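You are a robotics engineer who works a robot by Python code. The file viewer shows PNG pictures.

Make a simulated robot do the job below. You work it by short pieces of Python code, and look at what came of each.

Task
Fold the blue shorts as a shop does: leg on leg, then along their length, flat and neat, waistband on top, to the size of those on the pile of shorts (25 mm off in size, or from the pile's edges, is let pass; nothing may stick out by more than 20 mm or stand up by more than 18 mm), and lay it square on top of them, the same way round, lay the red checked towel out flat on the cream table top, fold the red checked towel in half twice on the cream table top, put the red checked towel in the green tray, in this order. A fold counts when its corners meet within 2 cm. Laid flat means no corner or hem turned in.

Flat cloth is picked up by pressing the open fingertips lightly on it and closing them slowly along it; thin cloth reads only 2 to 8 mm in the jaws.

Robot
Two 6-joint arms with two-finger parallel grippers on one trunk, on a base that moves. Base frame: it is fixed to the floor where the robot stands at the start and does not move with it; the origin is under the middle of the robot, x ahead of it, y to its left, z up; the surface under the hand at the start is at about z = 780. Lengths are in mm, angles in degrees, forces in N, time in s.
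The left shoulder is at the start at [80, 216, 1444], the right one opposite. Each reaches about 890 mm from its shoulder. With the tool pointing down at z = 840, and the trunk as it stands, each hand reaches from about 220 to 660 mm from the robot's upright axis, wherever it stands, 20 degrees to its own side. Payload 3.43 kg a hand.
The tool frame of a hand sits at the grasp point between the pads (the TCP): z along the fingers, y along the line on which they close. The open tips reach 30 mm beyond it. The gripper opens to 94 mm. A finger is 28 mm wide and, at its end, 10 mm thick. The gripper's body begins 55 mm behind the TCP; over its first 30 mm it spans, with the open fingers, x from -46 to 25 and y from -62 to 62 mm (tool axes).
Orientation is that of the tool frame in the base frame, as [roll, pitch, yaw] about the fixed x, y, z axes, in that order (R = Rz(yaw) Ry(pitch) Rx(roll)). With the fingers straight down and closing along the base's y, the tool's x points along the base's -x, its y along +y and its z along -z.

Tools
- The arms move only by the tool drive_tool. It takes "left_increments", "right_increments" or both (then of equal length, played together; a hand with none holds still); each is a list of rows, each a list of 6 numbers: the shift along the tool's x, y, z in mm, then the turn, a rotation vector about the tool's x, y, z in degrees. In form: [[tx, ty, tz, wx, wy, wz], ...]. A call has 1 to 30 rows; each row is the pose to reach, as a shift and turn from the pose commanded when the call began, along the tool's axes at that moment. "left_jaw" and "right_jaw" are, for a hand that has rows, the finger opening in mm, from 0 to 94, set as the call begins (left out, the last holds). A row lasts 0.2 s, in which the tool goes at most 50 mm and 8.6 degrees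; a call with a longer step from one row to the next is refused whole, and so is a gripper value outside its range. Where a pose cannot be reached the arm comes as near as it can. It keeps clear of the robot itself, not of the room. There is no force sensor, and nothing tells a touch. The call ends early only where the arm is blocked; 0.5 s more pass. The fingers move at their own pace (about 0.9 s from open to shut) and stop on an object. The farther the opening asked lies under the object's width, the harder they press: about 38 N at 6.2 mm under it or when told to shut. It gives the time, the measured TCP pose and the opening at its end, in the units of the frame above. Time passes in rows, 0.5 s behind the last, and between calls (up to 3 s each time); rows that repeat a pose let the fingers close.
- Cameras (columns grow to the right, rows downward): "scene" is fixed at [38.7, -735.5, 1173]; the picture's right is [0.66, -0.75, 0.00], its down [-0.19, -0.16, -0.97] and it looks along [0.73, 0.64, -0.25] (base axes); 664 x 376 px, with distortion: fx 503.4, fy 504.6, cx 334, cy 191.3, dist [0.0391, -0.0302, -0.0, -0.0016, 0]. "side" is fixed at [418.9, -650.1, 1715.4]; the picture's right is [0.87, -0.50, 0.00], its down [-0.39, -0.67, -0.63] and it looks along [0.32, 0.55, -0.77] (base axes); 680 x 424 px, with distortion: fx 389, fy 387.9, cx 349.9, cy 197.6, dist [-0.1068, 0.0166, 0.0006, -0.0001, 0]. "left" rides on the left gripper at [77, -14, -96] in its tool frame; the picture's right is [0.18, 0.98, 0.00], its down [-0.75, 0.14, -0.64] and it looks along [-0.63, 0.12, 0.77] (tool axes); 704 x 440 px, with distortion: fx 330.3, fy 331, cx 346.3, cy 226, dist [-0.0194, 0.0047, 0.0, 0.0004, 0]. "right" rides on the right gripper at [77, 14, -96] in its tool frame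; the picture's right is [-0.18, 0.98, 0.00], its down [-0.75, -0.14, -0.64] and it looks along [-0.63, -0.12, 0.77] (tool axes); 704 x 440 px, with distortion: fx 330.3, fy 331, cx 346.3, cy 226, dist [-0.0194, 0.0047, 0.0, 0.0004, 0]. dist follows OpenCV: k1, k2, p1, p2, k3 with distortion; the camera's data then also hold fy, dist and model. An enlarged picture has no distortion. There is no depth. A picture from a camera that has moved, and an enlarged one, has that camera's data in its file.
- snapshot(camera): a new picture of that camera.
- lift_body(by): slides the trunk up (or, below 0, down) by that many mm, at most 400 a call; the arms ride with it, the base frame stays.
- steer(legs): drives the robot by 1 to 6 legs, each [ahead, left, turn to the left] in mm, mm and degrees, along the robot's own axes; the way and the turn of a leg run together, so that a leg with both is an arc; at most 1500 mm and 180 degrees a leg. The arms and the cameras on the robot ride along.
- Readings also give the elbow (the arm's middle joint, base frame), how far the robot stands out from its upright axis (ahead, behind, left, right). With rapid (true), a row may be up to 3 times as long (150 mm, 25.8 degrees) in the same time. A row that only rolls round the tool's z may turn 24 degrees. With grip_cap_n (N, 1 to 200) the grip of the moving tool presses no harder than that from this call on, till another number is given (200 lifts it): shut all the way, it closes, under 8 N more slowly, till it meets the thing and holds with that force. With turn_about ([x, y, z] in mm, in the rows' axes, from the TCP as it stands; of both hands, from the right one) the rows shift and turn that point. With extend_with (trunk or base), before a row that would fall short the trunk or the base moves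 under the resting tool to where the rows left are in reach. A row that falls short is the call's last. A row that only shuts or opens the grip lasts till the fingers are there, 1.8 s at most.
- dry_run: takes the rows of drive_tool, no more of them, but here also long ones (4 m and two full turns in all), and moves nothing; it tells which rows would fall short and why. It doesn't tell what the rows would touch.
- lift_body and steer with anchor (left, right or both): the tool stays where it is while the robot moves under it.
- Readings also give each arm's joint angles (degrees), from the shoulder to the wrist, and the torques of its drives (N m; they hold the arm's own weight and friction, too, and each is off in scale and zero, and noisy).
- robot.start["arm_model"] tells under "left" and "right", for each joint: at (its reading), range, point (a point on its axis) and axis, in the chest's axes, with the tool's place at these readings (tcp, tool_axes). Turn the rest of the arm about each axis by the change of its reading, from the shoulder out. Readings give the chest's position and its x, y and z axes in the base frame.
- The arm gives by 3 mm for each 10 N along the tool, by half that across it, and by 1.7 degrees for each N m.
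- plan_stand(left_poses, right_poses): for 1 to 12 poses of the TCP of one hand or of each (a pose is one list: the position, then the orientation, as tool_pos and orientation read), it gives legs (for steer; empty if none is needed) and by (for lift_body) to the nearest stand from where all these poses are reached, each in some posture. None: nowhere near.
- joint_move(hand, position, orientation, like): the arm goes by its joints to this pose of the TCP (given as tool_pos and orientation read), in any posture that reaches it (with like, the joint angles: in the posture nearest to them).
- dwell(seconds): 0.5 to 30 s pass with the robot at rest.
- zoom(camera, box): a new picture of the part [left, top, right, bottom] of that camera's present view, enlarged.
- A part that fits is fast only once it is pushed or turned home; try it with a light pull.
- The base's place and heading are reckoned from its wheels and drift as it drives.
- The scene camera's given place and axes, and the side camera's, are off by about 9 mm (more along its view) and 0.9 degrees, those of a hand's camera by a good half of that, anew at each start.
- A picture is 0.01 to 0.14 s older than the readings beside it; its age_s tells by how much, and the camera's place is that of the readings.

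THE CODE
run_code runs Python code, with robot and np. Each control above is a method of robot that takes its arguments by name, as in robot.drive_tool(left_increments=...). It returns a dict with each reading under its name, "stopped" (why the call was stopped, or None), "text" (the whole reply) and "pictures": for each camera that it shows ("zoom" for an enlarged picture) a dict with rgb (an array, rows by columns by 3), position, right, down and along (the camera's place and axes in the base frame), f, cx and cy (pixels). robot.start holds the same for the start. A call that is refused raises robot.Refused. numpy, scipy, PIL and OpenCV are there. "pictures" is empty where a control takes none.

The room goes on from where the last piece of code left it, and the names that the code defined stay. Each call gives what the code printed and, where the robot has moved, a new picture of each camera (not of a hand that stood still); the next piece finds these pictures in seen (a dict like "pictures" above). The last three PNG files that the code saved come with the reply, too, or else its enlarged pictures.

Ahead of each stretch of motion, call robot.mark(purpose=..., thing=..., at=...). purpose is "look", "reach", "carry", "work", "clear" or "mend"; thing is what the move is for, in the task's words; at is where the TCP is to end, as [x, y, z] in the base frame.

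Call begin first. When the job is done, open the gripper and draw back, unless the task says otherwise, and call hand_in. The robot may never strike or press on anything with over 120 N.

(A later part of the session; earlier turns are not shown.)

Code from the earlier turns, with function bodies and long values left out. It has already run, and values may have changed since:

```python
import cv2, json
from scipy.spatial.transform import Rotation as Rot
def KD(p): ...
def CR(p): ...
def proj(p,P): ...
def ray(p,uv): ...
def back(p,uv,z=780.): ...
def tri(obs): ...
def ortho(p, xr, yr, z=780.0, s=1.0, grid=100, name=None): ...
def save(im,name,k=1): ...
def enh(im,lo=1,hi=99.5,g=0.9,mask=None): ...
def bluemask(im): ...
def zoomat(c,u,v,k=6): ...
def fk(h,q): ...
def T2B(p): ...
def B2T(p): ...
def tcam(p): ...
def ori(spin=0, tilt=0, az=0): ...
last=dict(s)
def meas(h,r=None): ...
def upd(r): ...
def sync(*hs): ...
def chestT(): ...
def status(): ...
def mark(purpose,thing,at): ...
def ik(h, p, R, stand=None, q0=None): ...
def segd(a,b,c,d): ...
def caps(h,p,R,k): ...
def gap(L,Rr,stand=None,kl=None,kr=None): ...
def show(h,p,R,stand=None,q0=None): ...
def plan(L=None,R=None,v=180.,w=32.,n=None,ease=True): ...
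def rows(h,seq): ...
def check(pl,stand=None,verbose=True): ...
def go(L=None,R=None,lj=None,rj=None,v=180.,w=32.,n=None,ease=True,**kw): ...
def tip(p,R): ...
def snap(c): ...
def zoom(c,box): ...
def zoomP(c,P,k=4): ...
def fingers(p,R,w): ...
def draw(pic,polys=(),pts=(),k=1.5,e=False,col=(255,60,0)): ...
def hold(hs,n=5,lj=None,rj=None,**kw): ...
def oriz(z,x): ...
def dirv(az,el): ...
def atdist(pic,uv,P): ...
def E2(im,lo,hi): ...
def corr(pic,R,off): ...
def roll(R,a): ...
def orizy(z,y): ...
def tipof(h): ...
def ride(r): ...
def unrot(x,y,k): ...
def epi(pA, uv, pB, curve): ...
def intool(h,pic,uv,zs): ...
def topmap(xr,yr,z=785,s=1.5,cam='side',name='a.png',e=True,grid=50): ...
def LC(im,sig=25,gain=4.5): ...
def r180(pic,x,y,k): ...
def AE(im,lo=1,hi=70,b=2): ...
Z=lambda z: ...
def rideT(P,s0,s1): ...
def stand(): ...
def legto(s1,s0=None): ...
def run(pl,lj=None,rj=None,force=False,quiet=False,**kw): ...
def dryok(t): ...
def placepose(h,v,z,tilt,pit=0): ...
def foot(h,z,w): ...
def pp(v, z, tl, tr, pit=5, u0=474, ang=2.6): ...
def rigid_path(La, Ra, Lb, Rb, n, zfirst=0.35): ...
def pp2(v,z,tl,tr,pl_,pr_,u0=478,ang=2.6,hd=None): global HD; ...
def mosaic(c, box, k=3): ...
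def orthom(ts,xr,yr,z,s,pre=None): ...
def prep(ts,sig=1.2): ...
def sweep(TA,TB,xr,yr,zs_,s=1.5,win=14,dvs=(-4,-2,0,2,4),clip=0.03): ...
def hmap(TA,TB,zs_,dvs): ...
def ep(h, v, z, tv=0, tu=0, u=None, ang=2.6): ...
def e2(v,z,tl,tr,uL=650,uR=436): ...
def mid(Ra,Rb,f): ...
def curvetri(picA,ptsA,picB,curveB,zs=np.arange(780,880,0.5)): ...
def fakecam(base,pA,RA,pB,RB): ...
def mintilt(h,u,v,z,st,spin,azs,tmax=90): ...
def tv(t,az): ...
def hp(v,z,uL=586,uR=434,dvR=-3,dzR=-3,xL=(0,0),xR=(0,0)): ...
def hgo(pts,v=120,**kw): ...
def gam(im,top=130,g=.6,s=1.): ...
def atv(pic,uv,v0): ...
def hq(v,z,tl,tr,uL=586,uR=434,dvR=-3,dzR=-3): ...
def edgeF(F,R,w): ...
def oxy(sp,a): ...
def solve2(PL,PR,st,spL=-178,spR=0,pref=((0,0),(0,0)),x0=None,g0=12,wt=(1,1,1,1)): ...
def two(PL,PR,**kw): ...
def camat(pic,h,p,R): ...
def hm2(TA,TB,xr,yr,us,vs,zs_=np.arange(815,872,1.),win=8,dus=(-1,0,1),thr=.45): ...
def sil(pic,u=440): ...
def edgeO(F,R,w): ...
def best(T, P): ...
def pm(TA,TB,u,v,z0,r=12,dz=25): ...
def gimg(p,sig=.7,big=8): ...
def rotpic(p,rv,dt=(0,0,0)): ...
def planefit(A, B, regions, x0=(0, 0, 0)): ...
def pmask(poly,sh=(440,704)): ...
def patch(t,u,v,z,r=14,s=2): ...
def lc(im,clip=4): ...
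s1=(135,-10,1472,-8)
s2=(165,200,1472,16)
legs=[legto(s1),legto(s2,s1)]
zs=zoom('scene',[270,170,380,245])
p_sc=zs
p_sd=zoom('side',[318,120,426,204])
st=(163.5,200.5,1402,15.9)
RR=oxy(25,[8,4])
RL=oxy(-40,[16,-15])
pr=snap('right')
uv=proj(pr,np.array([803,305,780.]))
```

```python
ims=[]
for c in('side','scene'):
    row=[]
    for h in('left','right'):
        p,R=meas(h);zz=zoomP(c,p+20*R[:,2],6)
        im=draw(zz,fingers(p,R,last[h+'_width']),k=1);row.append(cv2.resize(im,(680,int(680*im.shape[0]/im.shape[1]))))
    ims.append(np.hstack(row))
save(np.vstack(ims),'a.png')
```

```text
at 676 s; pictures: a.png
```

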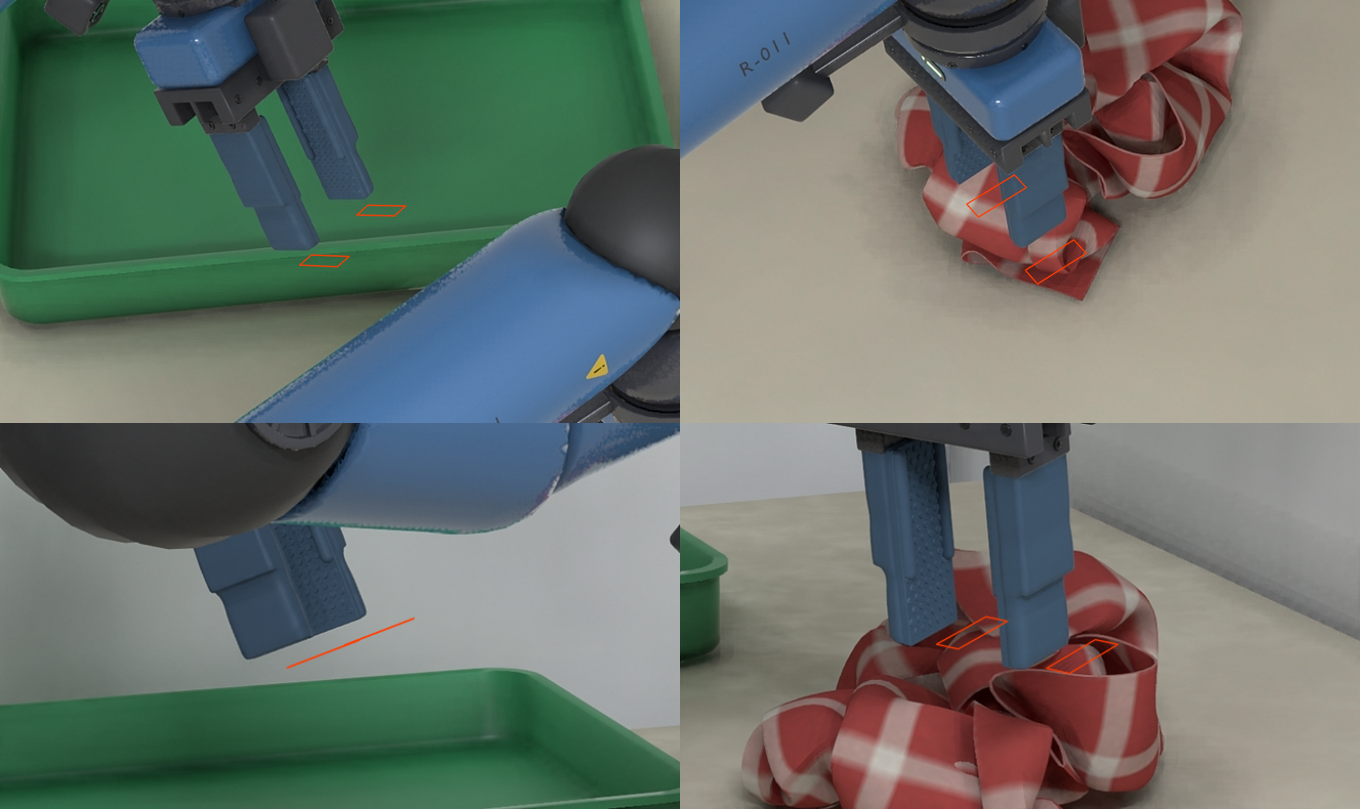

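```python
from scipy.optimize import least_squares
Z={}
for c in('side','scene'):
    for h in('left','right'):
        p,R=meas(h);Z[c,h]=zoomP(c,p+20*R[:,2],6)
def fc(h,sg):
    p,R=meas(h);F=fingers(p,R,last[h+'_width']);F=sorted([f.mean(0) for f in F],key=lambda x:x[1]);return F[sg]
ks=664/680
OBS=[('side',Z['side','left'],(297,243),fc('left',0)),('side',Z['side','left'],(352,193),fc('left',1)),
     ('side',Z['side','right'],(358,230),fc('right',0)),('side',Z['side','right'],(297,166),fc('right',1)),
     ('scene',Z['scene','left'],(278*ks,226*ks),fc('left',0)),('scene',Z['scene','right'],(356*ks,234*ks),fc('right',0)),('scene',Z['scene','right'],(245*ks,210*ks),fc('right',1))]
zr_=zoomat('right',uv[0]+30,uv[1]+20,2.5);c1r=back(zr_,(284/1.5,327/1.5),781);print(c1r)
OBS+=[('side',Z['side','right'],(403,300),c1r),('scene',p_sc,(637/1.6,567/1.6),c1r)]
CEN=np.array([600,250,780.])
def fixpic(p,c,X):
    i=3 if c=='side' else 9;q=dict(p)
    Rc=Rot.from_rotvec(np.radians(X[i:i+3])).as_matrix();Ro=Rot.from_euler('z',X[2],degrees=True).as_matrix()
    q['position']=CEN+Ro@(np.array(p['position'])+X[i+3:i+6]-CEN)+[X[0],X[1],0]
    for k in('right','down','along'): q[k]=Ro@Rc@np.array(p[k])
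    return q
def res(X,obs):
    o=[]
    for c,p,uv_,P in obs:
        q=fixpic(p,c,X);d=ray(q,uv_)[0];e=P-q['position'];o+=list((e-d*(d@e))/1.5)
    return np.array(o+list(X/np.array([40,40,1.5]+[.5,.5,.5,5,5,5]*2)))
f=least_squares(res,np.zeros(15),args=(OBS,));FX=f.x;print(np.round(FX,2));print(np.round(res(FX,OBS)[:27].reshape(-1,3)*1.5,1))
def snap(c):
    p=tcam(robot.snapshot(camera=c)['pictures'][c]);return fixpic(p,c,FX) if c in('side','scene') else p
def zoom(c,box):
    p=tcam(robot.zoom(camera=c,box=[int(b) for b in box])['pictures']['zoom']);return fixpic(p,c,FX) if c in('side','scene') else p
ps=snap('side');pc=snap('scene')
print('table front',back(ps,(220,400),779),back(ps,(228,200),779),'tray',back(ps,(244,136),779),back(ps,(353,127),779))
a=fixpic(p_sd,'side',FX);b=fixpic(p_sc,'scene',FX)
for n,(x,y,w) in dict(corner=((558,617),(637,567),(284,327)),curlbot=((535,582),(565,541),(350,352)),fold=((607,519),(654,492),None),loop=((402,563),(404,545),(565,107))).items():
    o=[(a,np.array(x)/1.6),(b,np.array(y)/1.6)]+([(zr_,np.array(w)/1.5)] if w else []);print(n,tri(o))
```

```text
[823.1 283.5 781. ]
[  1.8 -14.9  -1.5  -0.   -0.1  -0.2  -0.6   0.5  -0.5  -0.2  -0.8  -0.1   0.6  -0.7   1.7]
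[[ 0.3 -0.1 -0.1]
 [ 0.2  0.1  0.1]
 [-1.   0.2 -0. ]
 [-0.9 -0.  -0.2]
 [-0.5 -0.  -0.8]
 [-0.6  0.5  0.5]
 [-0.2  0.3  0.5]
 [ 1.3 -0.1  0.2]
 [ 1.3 -0.8 -0. ]]
table front [ 360.3 -236.6  779. ] [370.1 348.1 779. ] tray [418.7 642.5 779. ] [815.3 622.8 779. ]
corner (array([821.7, 283.3, 781.8]), [0.3, 0.5, 0.8])
curlbot (array([813.2, 297.2, 789.2]), [1.6, 7.6, 6.3])
fold (array([849.9, 325.4, 786.9]), [0.0, 0.0])
loop (array([765.5, 319.1, 785. ]), [0.9, 0.8, 0.4])
at 676 s; pictures: 1521_zoom.png, 1523_zoom.png, 1524_zoom.png
```

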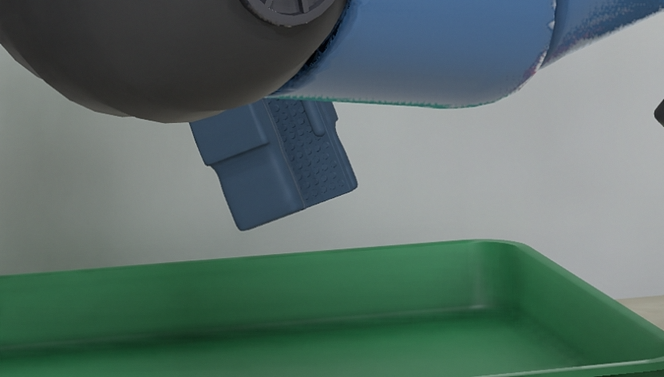

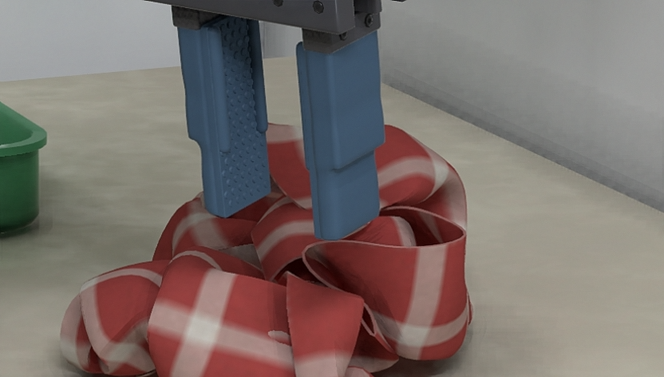

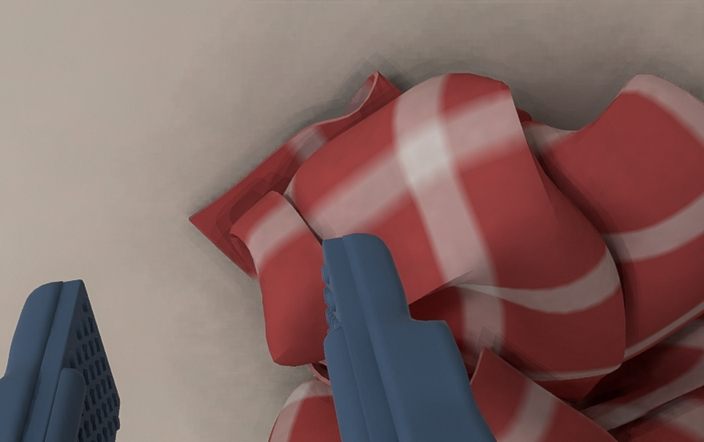

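```python
P=np.array([820,315,805.])
a=zoomP('scene',P,12)['rgb'];b=zoomP('right',P,6)['rgb'];
c=cv2.resize(p_sd['rgb'][230:400,240:420],None,fx=3.6,fy=3.6,interpolation=cv2.INTER_CUBIC)
save(lc(a,2),'a.png',1.5);save(lc(b,2),'b.png',1.5);save(lc(c,2),'c.png',1.3)
```

```text
at 676 s; pictures: a.png, b.png, c.png
```

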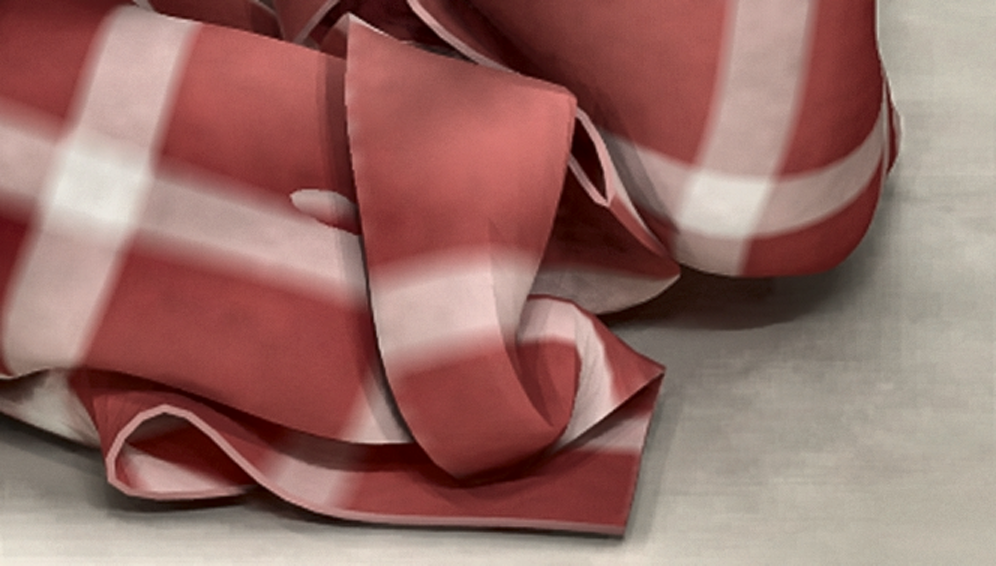

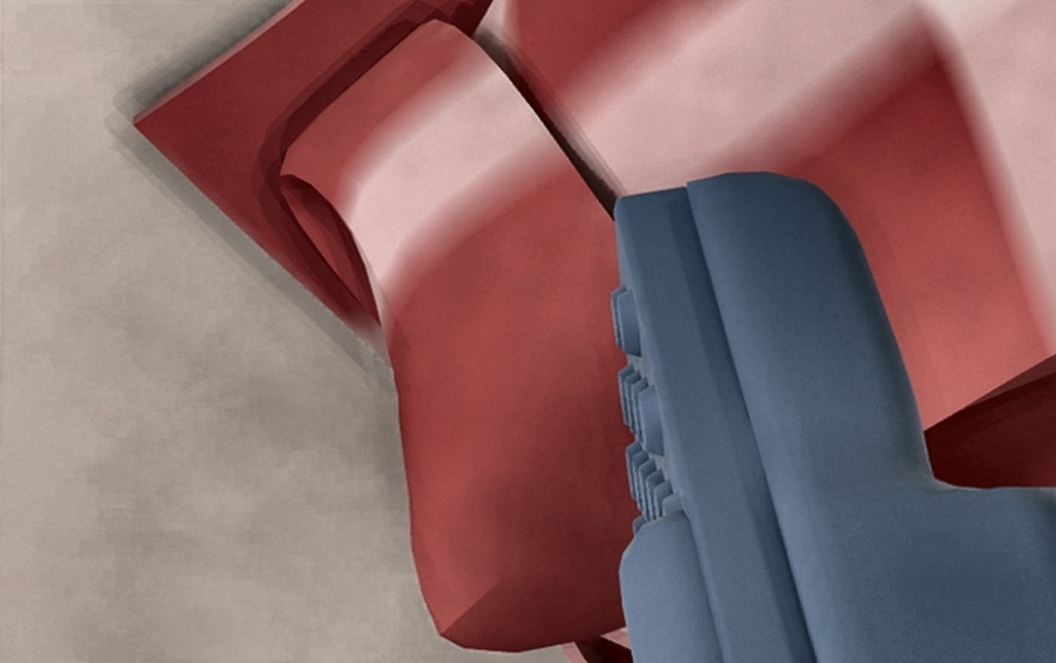

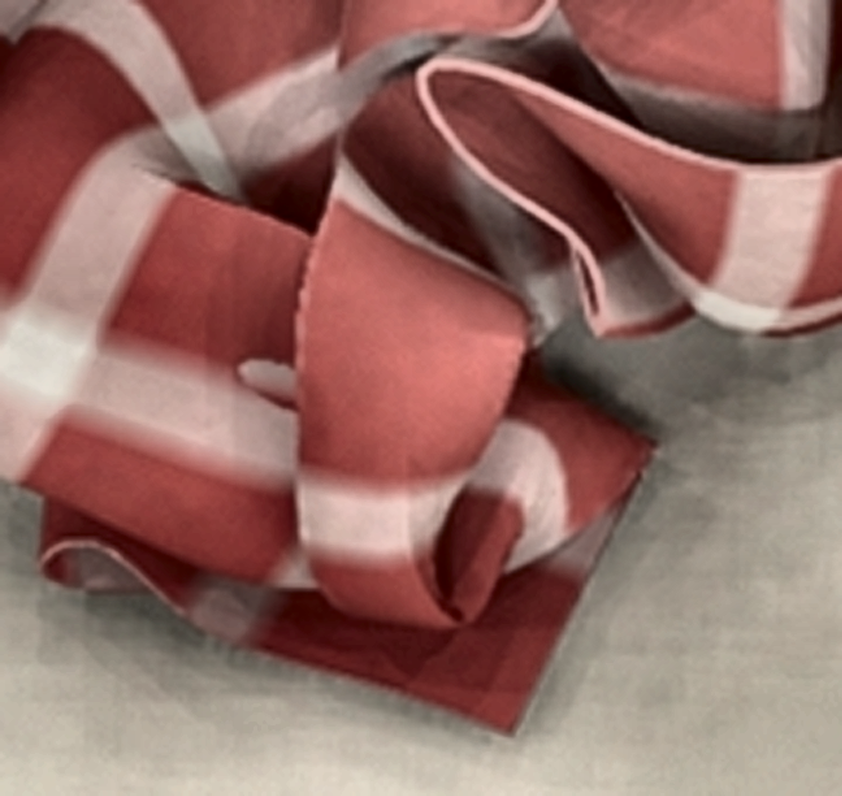

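```python
mark('reach','red checked towel',[817,270,809])
ride(robot.lift_body(by=-55));sync()
RR=oxy(12,[4,-1]);dg=np.array([np.cos(np.radians(102)),np.sin(np.radians(102)),0]);C1=np.array([822.3,283.4,0])
W_=[edgeO(C1-12*dg+[0,0,800],RR,40),edgeO(C1+1*dg+[0,0,788],RR,40),edgeO(C1+6*dg+[0,0,785],RR,40)]
go(R=W_,v=80)
go(R=[edgeO(C1+6*dg+[0,0,778],RR,40)],v=20)
save(zoom('right',[260,80,500,230])['rgb'],'a.png',1.3);save(zoomP('scene',[820,280,795],8)['rgb'],'b.png',1.3)
```

```text
right rows 7 margin 24 (j6 row 0) Dmax 660 elbow zmin 1042 dq 7 q end [-11.  40.   0.  43.  -3. -80.  16.]
arm gap 221 row 0
left [601.9 525.9 903.2] err [ 0.2 -0.1 -0.5] ang 0.0 w 40.1 q [6.8, 8.7, 0.0, 106.0, 20.7, -104.5, -55.6]
right [822.5 269.1 815. ] err [-0.6 -1.1 -0.6] ang 0.3 w 39.7 q [-11.3, 39.7, 0.0, 43.7, -2.5, -80.1, 15.7]
chest [ 163.9  196.5 1346.9] hdg 15.9 t 679.6 stopped None
right rows 3 margin 35 (j6 row 0) Dmax 663 elbow zmin 1095 dq 1 q end [-11.  41.   0.  41.  -3. -78.  16.]
arm gap 239 row 0
left [599.7 526.  903.7] err [-2.  -0.1  0. ] ang 0.1 w 40.1 q [6.8, 8.7, 0.0, 106.0, 20.6, -104.5, -55.6]
right [822.4 269.6 812.7] err [-0.7 -0.6  4.1] ang 0.7 w 39.9 q [-11.1, 40.4, 0.0, 41.9, -2.1, -78.9, 15.4]
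chest [ 161.6  196.6 1348. ] hdg 15.9 t 680.5 stopped None
at 680 s; pictures: scene, right, left, side, a.png, b.png
```

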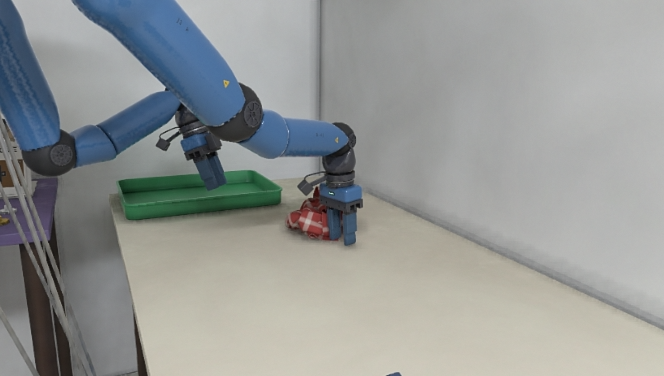

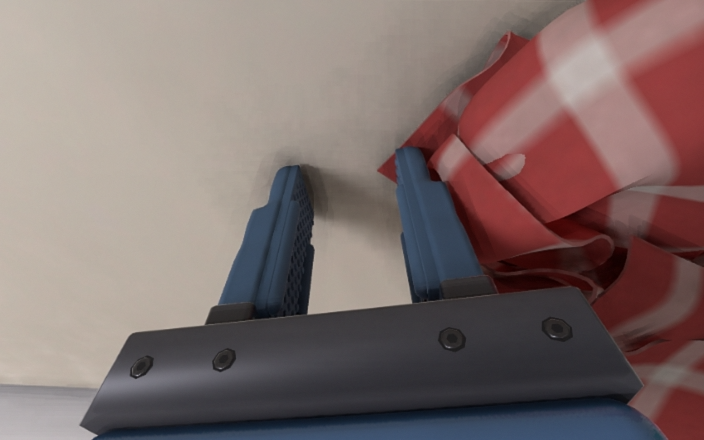

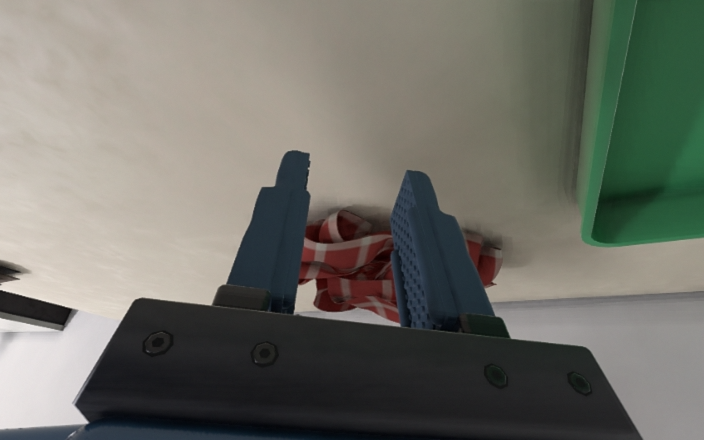

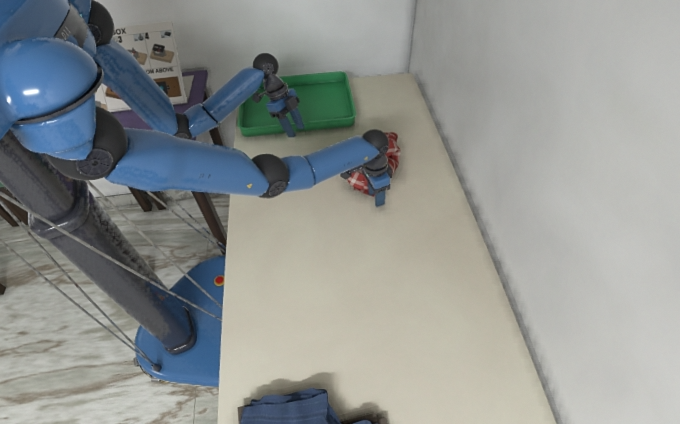

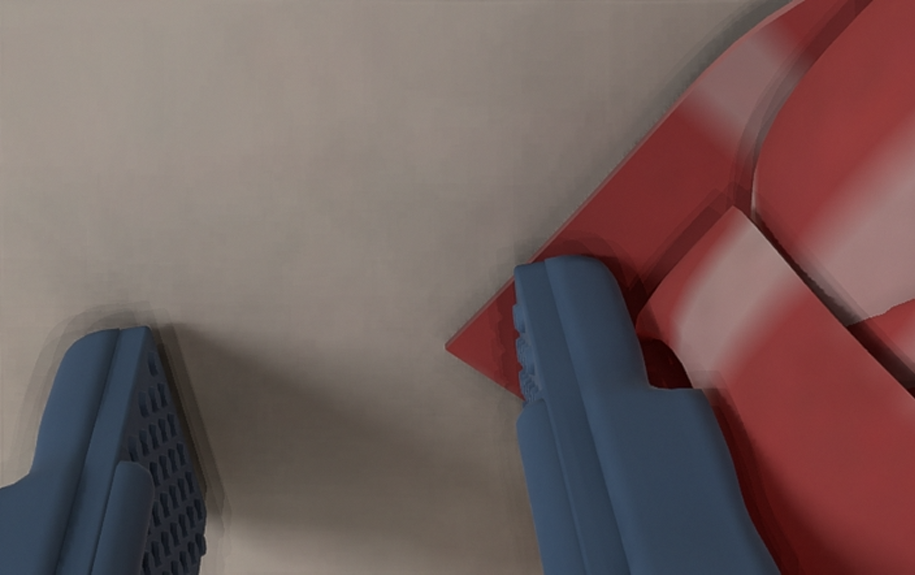

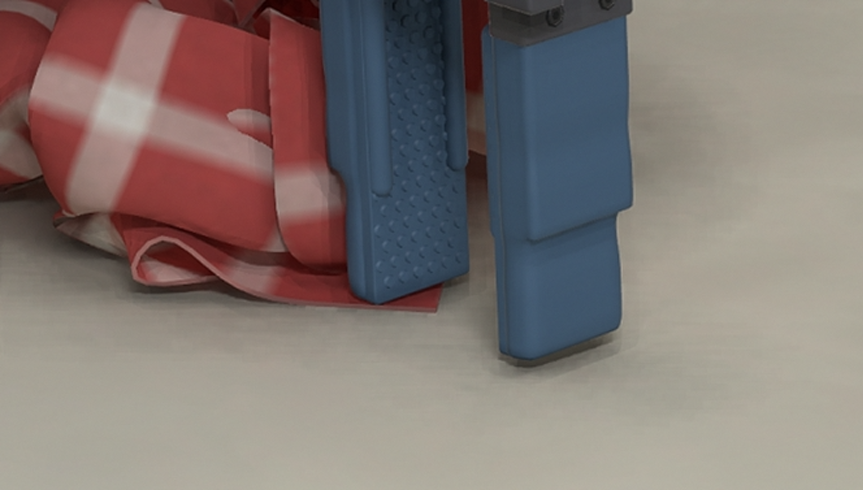

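```python
t0=tipof('right');mark('work','red checked towel',tip(t0+[-10,-55,1.5],RR)[0])
go(R=[tip(t0+[-10,-55,1.5],RR)],v=70)
save(zoom('right',[260,40,580,240])['rgb'],'a.png',1.3);save(zoomP('scene',[810,270,795],6)['rgb'],'b.png',1.3)
```

```text
right rows 5 margin 30 (j6 row 4) Dmax 662 elbow zmin 1064 dq 5 q end [ -7.  33.   0.  55.  -2. -85.  11.]
arm gap 246 row 0
left [602.4 526.3 904. ] err [0.6 0.3 0.3] ang 0.0 w 40.1 q [6.8, 8.7, 0.0, 106.0, 20.7, -104.5, -55.6]
right [812.2 215.8 812. ] err [-0.9  0.5  1.9] ang 1.0 w 40.0 q [-6.5, 31.9, 0.0, 57.2, -1.6, -85.3, 10.7]
chest [ 163.6  195.9 1346.8] hdg 15.9 t 681.8 stopped None
at 682 s; pictures: scene, right, side, a.png, b.png
```

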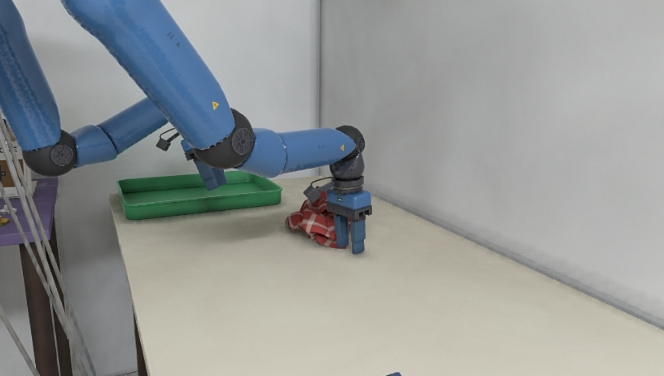

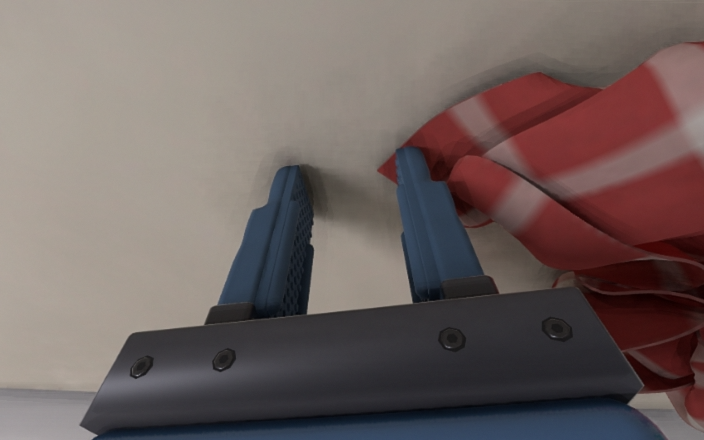

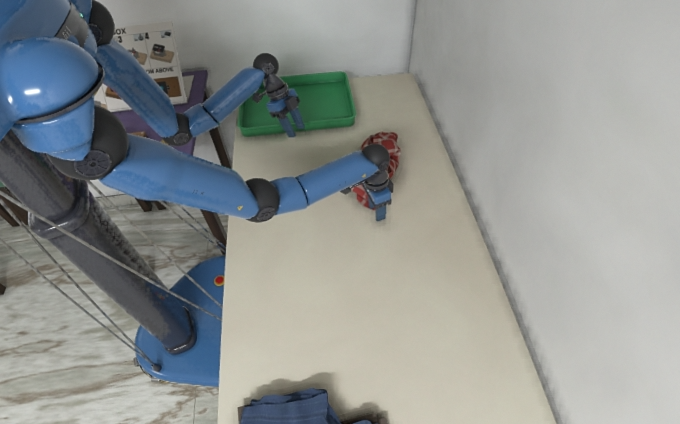

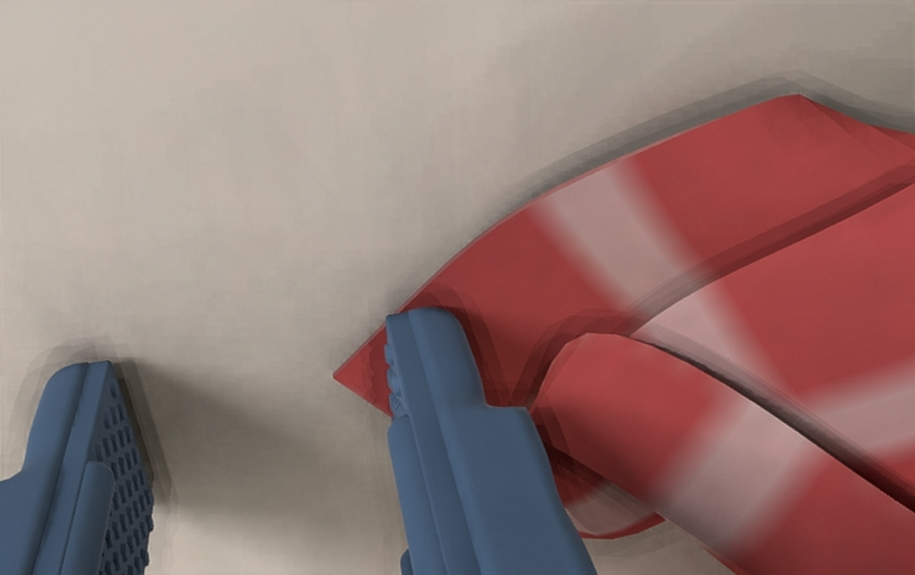

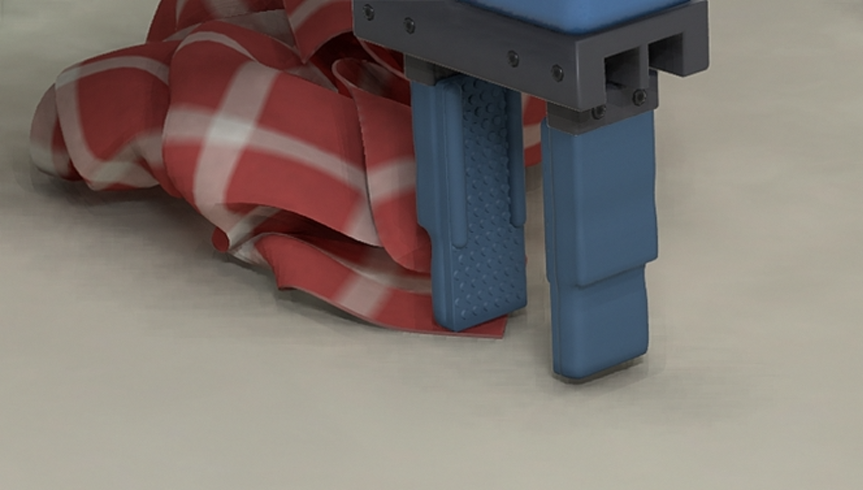

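```python
zz=zoom('right',[260,40,580,240]);C1=back(zz,(333/1.3,377/1.3),782);print(C1)
C1[2]=0;RR2=oxy(24,[1.5,0]);dg=np.array([np.cos(np.radians(114)),np.sin(np.radians(114)),0])
def pinchpose(C,dg,d0,w,z,R): return tip(np.array([C[0],C[1],z])+dg*(d0+w/2),R)
t0=tipof('right')
W_=[tip(t0+[0,1,7],RR),pinchpose(C1,dg,6,28,787,RR2),pinchpose(C1,dg,11,28,786,RR2)]
mark('reach','red checked towel',W_[-1][0])
go(R=W_,rj=28,v=50)
save(zoom('right',[260,40,580,240])['rgb'],'a.png',1.3);save(zoomP('scene',[810,270,795],6)['rgb'],'b.png',1.3)
```

```text
[812.6 228.2 782. ]
right rows 6 margin 28 (j6 row 4) Dmax 642 elbow zmin 1060 dq 3 q end [-10.  35.   0.  53.  -1. -86.   2.]
arm gap 240 row 5
left [602.9 526.2 904.2] err [1.1 0.1 0.5] ang 0.0 w 40.1 q [6.8, 8.7, 0.0, 106.0, 20.7, -104.5, -55.6]
right [801.5 250.4 813. ] err [-0.2 -0.6 -3. ] ang 0.6 w 28.1 q [-9.8, 34.0, 0.0, 54.0, -0.3, -86.3, 1.9]
chest [ 164.1  196.1 1346.7] hdg 15.9 t 683.6 stopped None
at 684 s; pictures: scene, right, side, a.png, b.png
```

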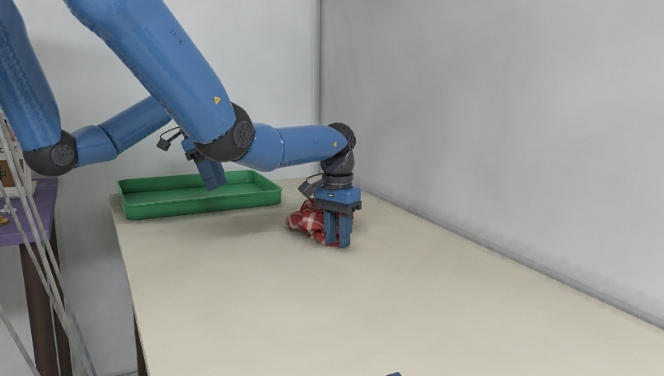

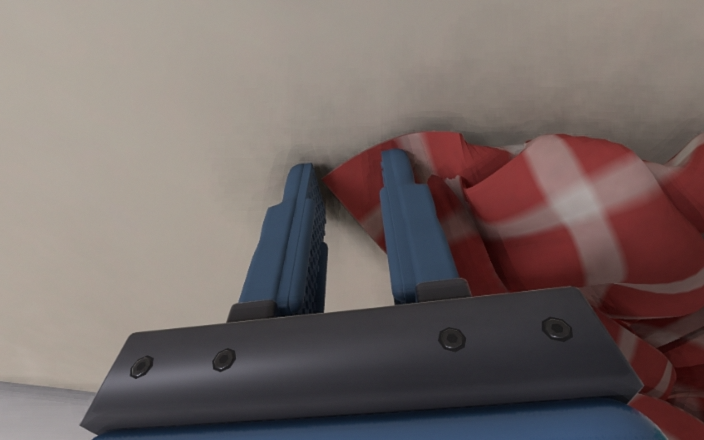

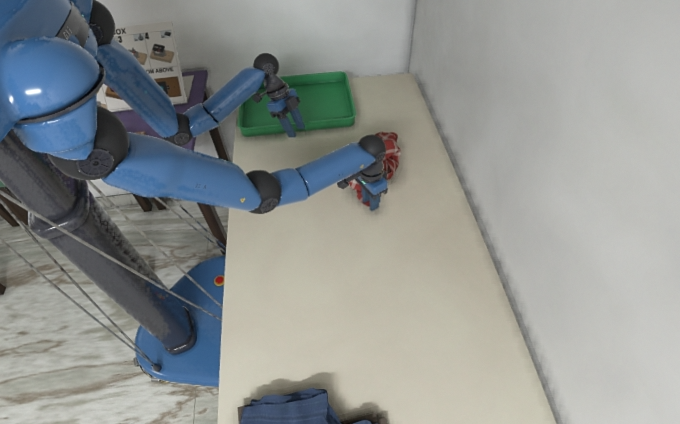

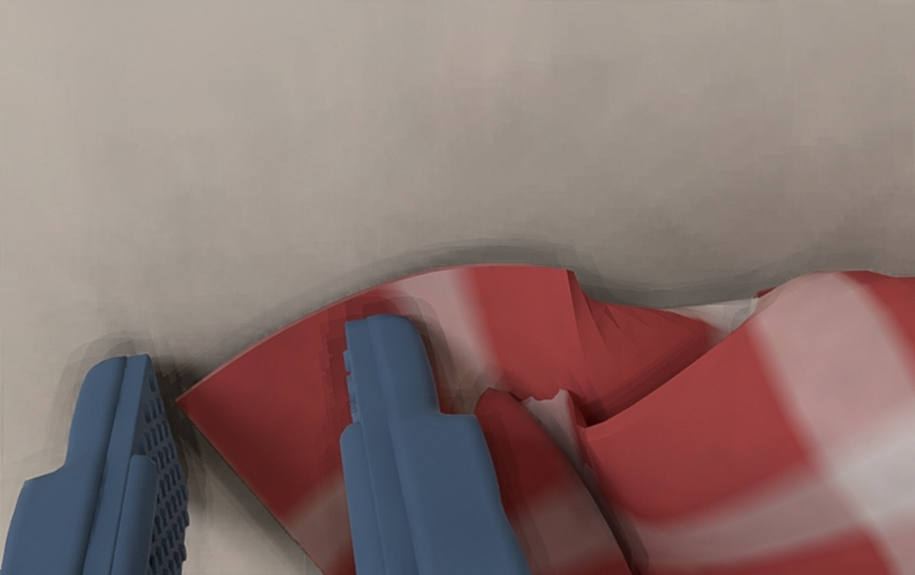

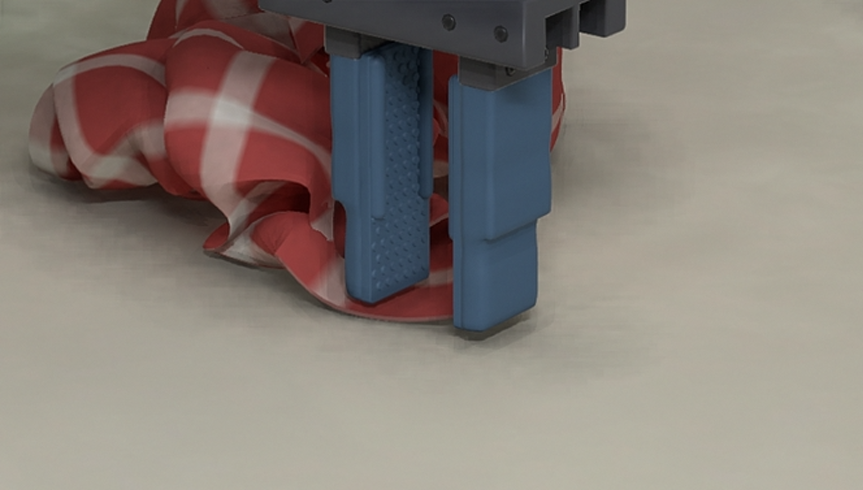

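```python
t0=tipof('right');RR3=oxy(24,[1.5+3*dg[0],3*dg[1]])
go(R=[tip([t0[0],t0[1],778.5],RR3)],v=20,quiet=True);status()
hold(['right'],7,rj=0,grip_cap_n=7);status()
save(zoom('right',[260,40,580,240])['rgb'],'a.png',1.3);save(zoomP('scene',[810,270,795],6)['rgb'],'b.png',1.3)
```

```text
left [600.9 525.9 904.8] err [-0.8 -0.1  1.1] ang 0.0 w 40.1 q [6.8, 8.7, 0.0, 106.0, 20.6, -104.5, -55.6]
right [801.8 249.6 810.7] err [-0.5  0.   2.2] ang 0.4 w 28.1 q [-8.6, 34.6, 0.0, 52.3, 2.4, -85.3, 0.6]
chest [ 163.   196.3 1347.8] hdg 15.9 t 684.4 stopped None
left [601.  526.  904.7] err [-0.7 -0.1  1. ] ang 0.0 w 40.1 q [6.8, 8.7, 0.0, 106.0, 20.7, -104.5, -55.6]
right [801.8 250.2 810.8] err [-0.5  0.6  2.3] ang 0.6 w 8.9 q [-8.5, 34.4, 0.0, 52.6, 2.8, -85.2, 0.4]
chest [ 163.2  196.2 1347.6] hdg 15.9 t 686.4 stopped None
at 686 s; pictures: scene, right, side, a.png, b.png
```

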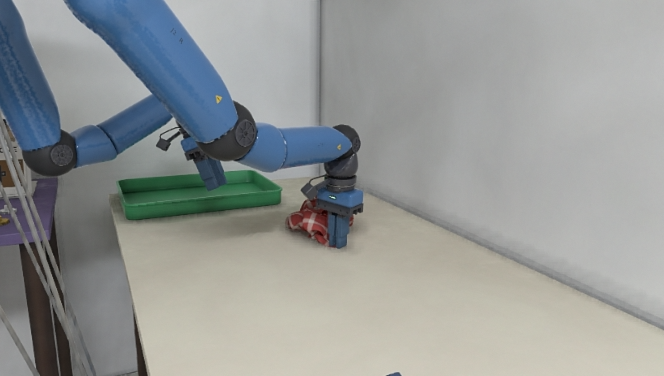

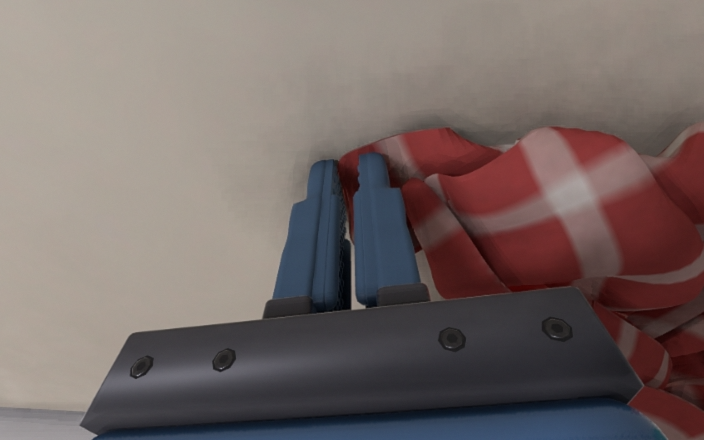

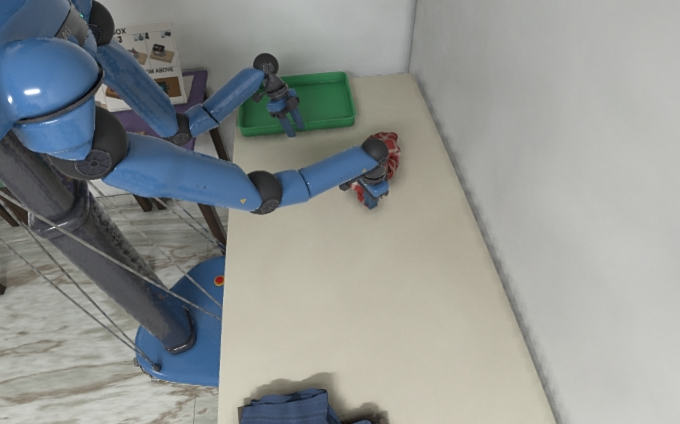

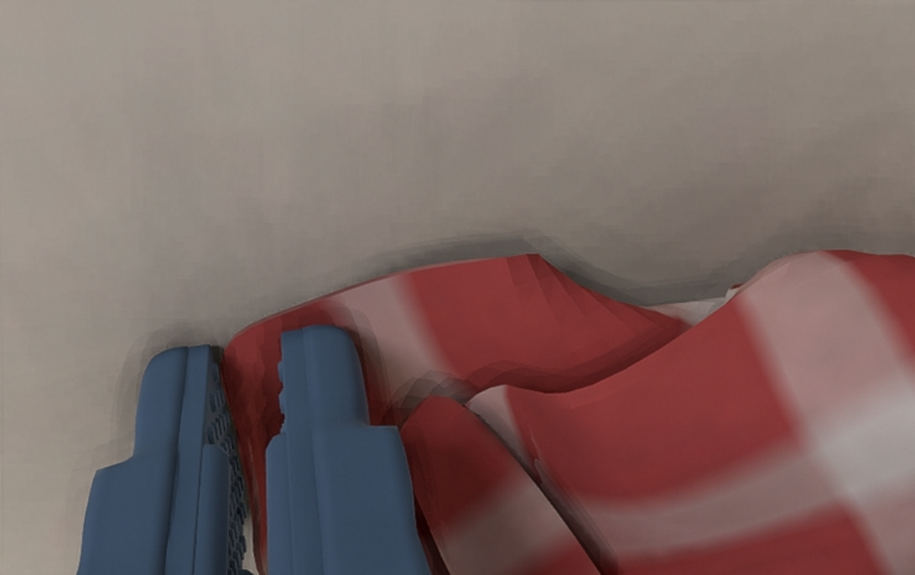

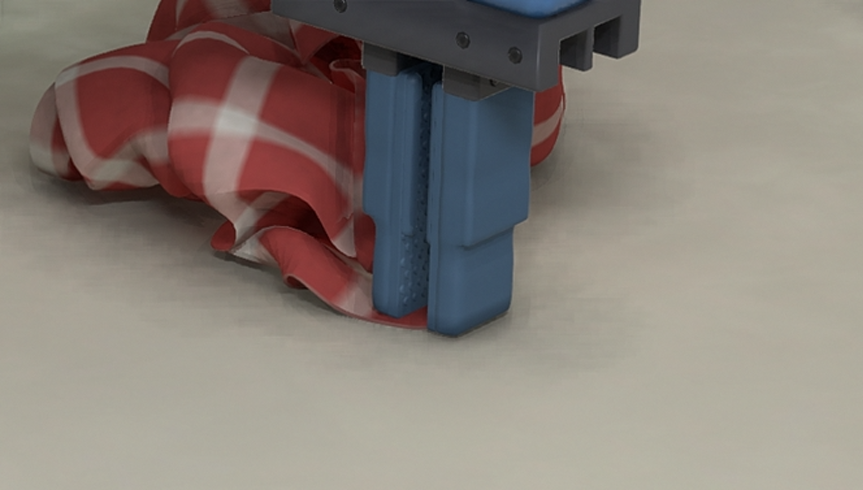

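```python
t0=tipof('right')
run({'right':[tip(t0+[0,0,1.2],RR3)]*4},rj=0,grip_cap_n=200,quiet=True);status()
mark('work','red checked towel',tip(t0+[-10,-10,70],RR3)[0])
go(R=[tip(t0+[-10,-10,70],RR3)],v=120)
save(zoom('right',[220,40,540,240])['rgb'],'a.png',1.3);save(zoomP('scene',[800,260,830],5)['rgb'],'b.png',1.3)
```

```text
left [601.3 525.8 904.6] err [-0.5 -0.2  0.9] ang 0.0 w 40.1 q [6.8, 8.7, 0.0, 106.0, 20.7, -104.5, -55.6]
right [802.3 249.7 811. ] err [-0.   0.1  1.3] ang 0.8 w 2.0 q [-8.4, 34.4, 0.0, 52.6, 2.9, -85.3, 0.3]
chest [ 163.6  196.3 1347.6] hdg 15.9 t 687.5 stopped None
right rows 4 margin 15 (j6 row 3) Dmax 636 elbow zmin 1058 dq 7 q end [  -8.   31.    0.   70.    2. -100.    0.]
arm gap 246 row 0
left [602.5 525.9 903.2] err [ 0.7 -0.1 -0.5] ang 0.0 w 40.1 q [6.8, 8.7, 0.0, 106.0, 20.7, -104.6, -55.6]
right [792.  240.  877.4] err [-0.3  0.4 -1.1] ang 0.6 w 1.9 q [-7.9, 30.8, 0.0, 70.7, 2.9, -99.8, 0.5]
chest [ 163.5  196.6 1347.9] hdg 15.9 t 688.9 stopped None
at 689 s; pictures: scene, right, side, a.png, b.png
```

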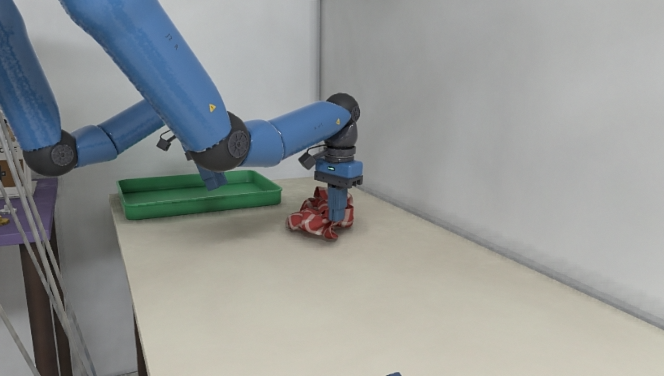

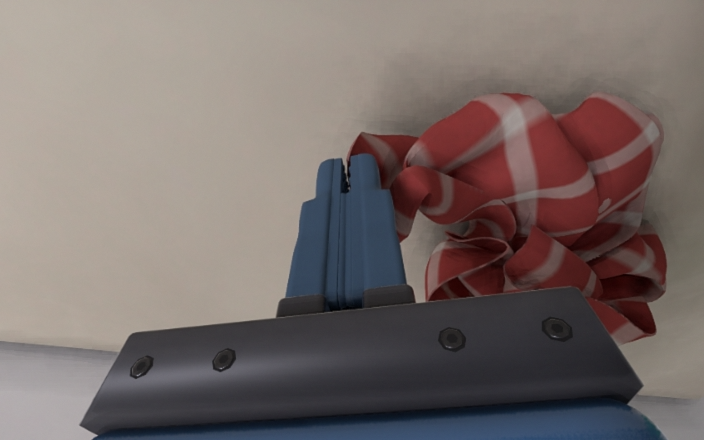

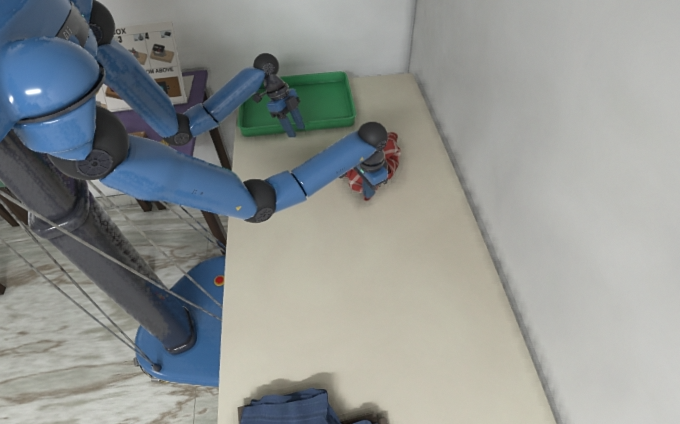

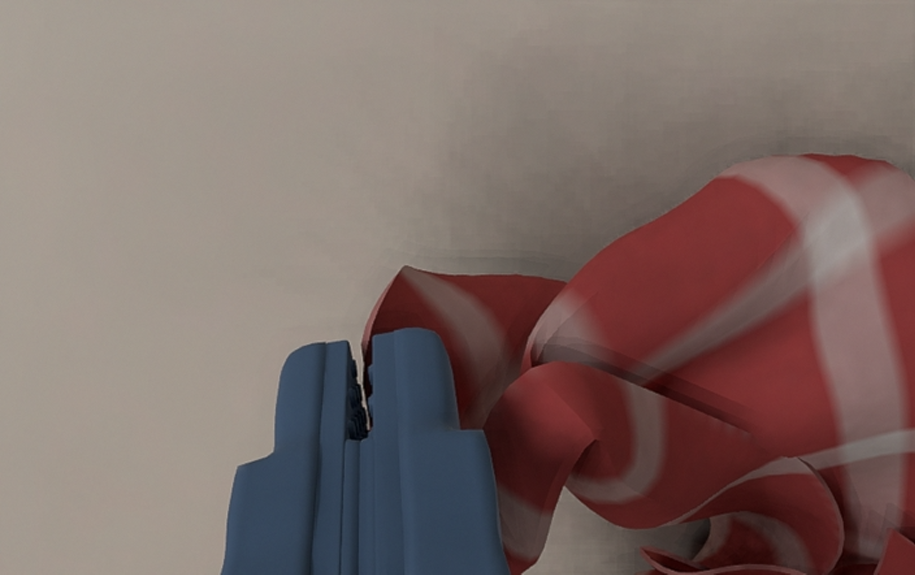

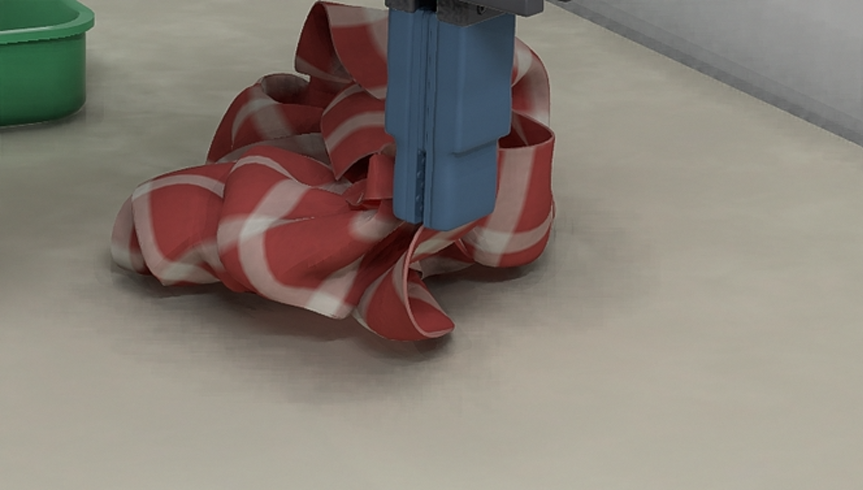

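```python
st=stand();print(st)
for P in [(720,200,1200),(720,200,1280),(680,200,1280),(760,200,1280),(720,120,1280),(720,200,1320)]:
    bs=None
    for tl in range(20,91,5):
        for az in (60,75,90,105):
            R=ori(az-90,tl,az);k=ik('right',*tip(P,R),st,[-8,30,0,70,30,-90,0])
            if k['ok'] and k['margin']>8 and k['q'][0]>-45: bs=(tl,az,np.round(k['q']),round(k['D']));break
        if bs:break
    print(P,bs)
```

```text
(np.float64(163.47440624511518), np.float64(196.55065123984465), np.float64(1347.9), np.float64(15.857843829174945))
(720, 200, 1200) (65, 60, array([  15.,   20.,    0.,  137.,   53., -102.,   70.]), 318)
(720, 200, 1280) (70, 60, array([  16.,   31.,    0.,  139.,   58., -105.,   81.]), 311)
(680, 200, 1280) (75, 75, array([  21.,   28.,    0.,  136.,   77., -102.,   74.]), 324)
(760, 200, 1280) (70, 60, array([  16.,   33.,    0.,  131.,   57., -102.,   76.]), 351)
(720, 120, 1280) (70, 60, array([  31.,   31.,    0.,  137.,   71., -106.,   78.]), 321)
(720, 200, 1320) (75, 75, array([  21.,   37.,    0.,  128.,   76., -102.,   76.]), 365)
at 689 s; pictures: none, as the robot has not moved
```

```python
for P in [(800,200,1280),(850,200,1280),(800,280,1280),(850,280,1280),(850,350,1280),(900,250,1300)]:
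    o=[]
    for az in (30,45,60,75,90,105):
        for tl in range(20,101,5):
            R=ori(az-90,tl,az);k=ik('right',*tip(P,R),st,[-8,30,0,70,30,-90,0])
            if k['ok'] and k['margin']>8 and k['q'][0]>-45: o.append((az,tl,round(k['D'])));break
    print(P,o)
```

```text
(800, 200, 1280) [(30, 65, 329), (45, 65, 354), (60, 65, 396), (75, 70, 445), (90, 75, 502), (105, 90, 567)]
(850, 200, 1280) [(30, 60, 388), (45, 60, 413), (60, 60, 452), (75, 65, 497), (90, 70, 552), (105, 90, 617)]
(800, 280, 1280) [(30, 65, 357), (45, 65, 371), (60, 60, 413), (75, 65, 451), (90, 70, 503), (105, 80, 563)]
(850, 280, 1280) [(30, 55, 427), (45, 55, 441), (60, 55, 471), (75, 60, 506), (90, 65, 555), (105, 75, 612)]
(850, 350, 1280) [(30, 50, 474), (45, 50, 481), (60, 50, 503), (75, 55, 528), (90, 60, 570), (105, 65, 621)]
(900, 250, 1300) [(30, 55, 465), (45, 55, 484), (60, 55, 517), (75, 55, 561), (90, 65, 604), (105, 80, 661)]
at 689 s; pictures: none, as the robot has not moved
```

```python
W_=[tip([790,250,960],ori(10,20,85)),tip([780,255,1100],ori(-10,45,70)),tip([765,250,1270],ori(-25,70,62)),tip([750,240,1440],ori(-30,88,60))]
for w_ in W_: show('right',*w_,q0=[-8,30,0,70,30,-90,0])
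pl_=plan(None,W_,220,36,None,True);print(check(pl_))
```

```text
right [789. 240. 988.] q [  -2.   30.    0.   89.   20. -111.   17.] margin 4(j6) D 536 elbow z 1055 OK
right [ 773.  235. 1121.] q [   4.   28.    0.  112.   39. -108.   45.] margin 7(j6) D 441 elbow z 1045 OK
right [ 752.  225. 1280.] q [  9.  33.   0. 128.  51. -98.  71.] margin 17(j6) D 365 elbow z 1062 OK
right [ 735.  214. 1441.] q [ 11.  48.   0. 131.  56. -92.  89.] margin 16(j4) D 349 elbow z 1131 OK
right rows 17 margin 4 (j6 row 4) Dmax 589 elbow zmin 1045 dq 7 q end [ 11.  48.   0. 131.  56. -92.  89.]
arm gap 254 row 0
True
at 689 s; pictures: none, as the robot has not moved
```

```python
mark('work','red checked towel',W_[-1][0])
run(pl_);upd(robot.dwell(seconds=1.0))
save(zoomP('scene',[750,240,1100],1.15)['rgb'],'a.png',1.5);save(zoomP('side',[750,240,1080],1.8)['rgb'],'b.png',1.5)
```

```text
right rows 17 margin 4 (j6 row 4) Dmax 589 elbow zmin 1045 dq 7 q end [ 11.  48.   0. 131.  56. -92.  89.]
arm gap 254 row 0
left [602.5 525.9 903. ] err [ 0.7 -0.1 -0.7] ang 0.0 w 40.1 q [6.8, 8.7, 0.0, 106.0, 20.7, -104.5, -55.6]
right [ 733.9  209.4 1440. ] err [-1.1 -4.7 -1. ] ang 0.3 w 1.8 q [12.2, 47.3, 0.0, 132.0, 56.3, -91.4, 89.4]
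chest [ 163.6  196.6 1347.9] hdg 15.9 t 692.8 stopped None
at 696 s; pictures: scene, right, side, a.png, b.png
```

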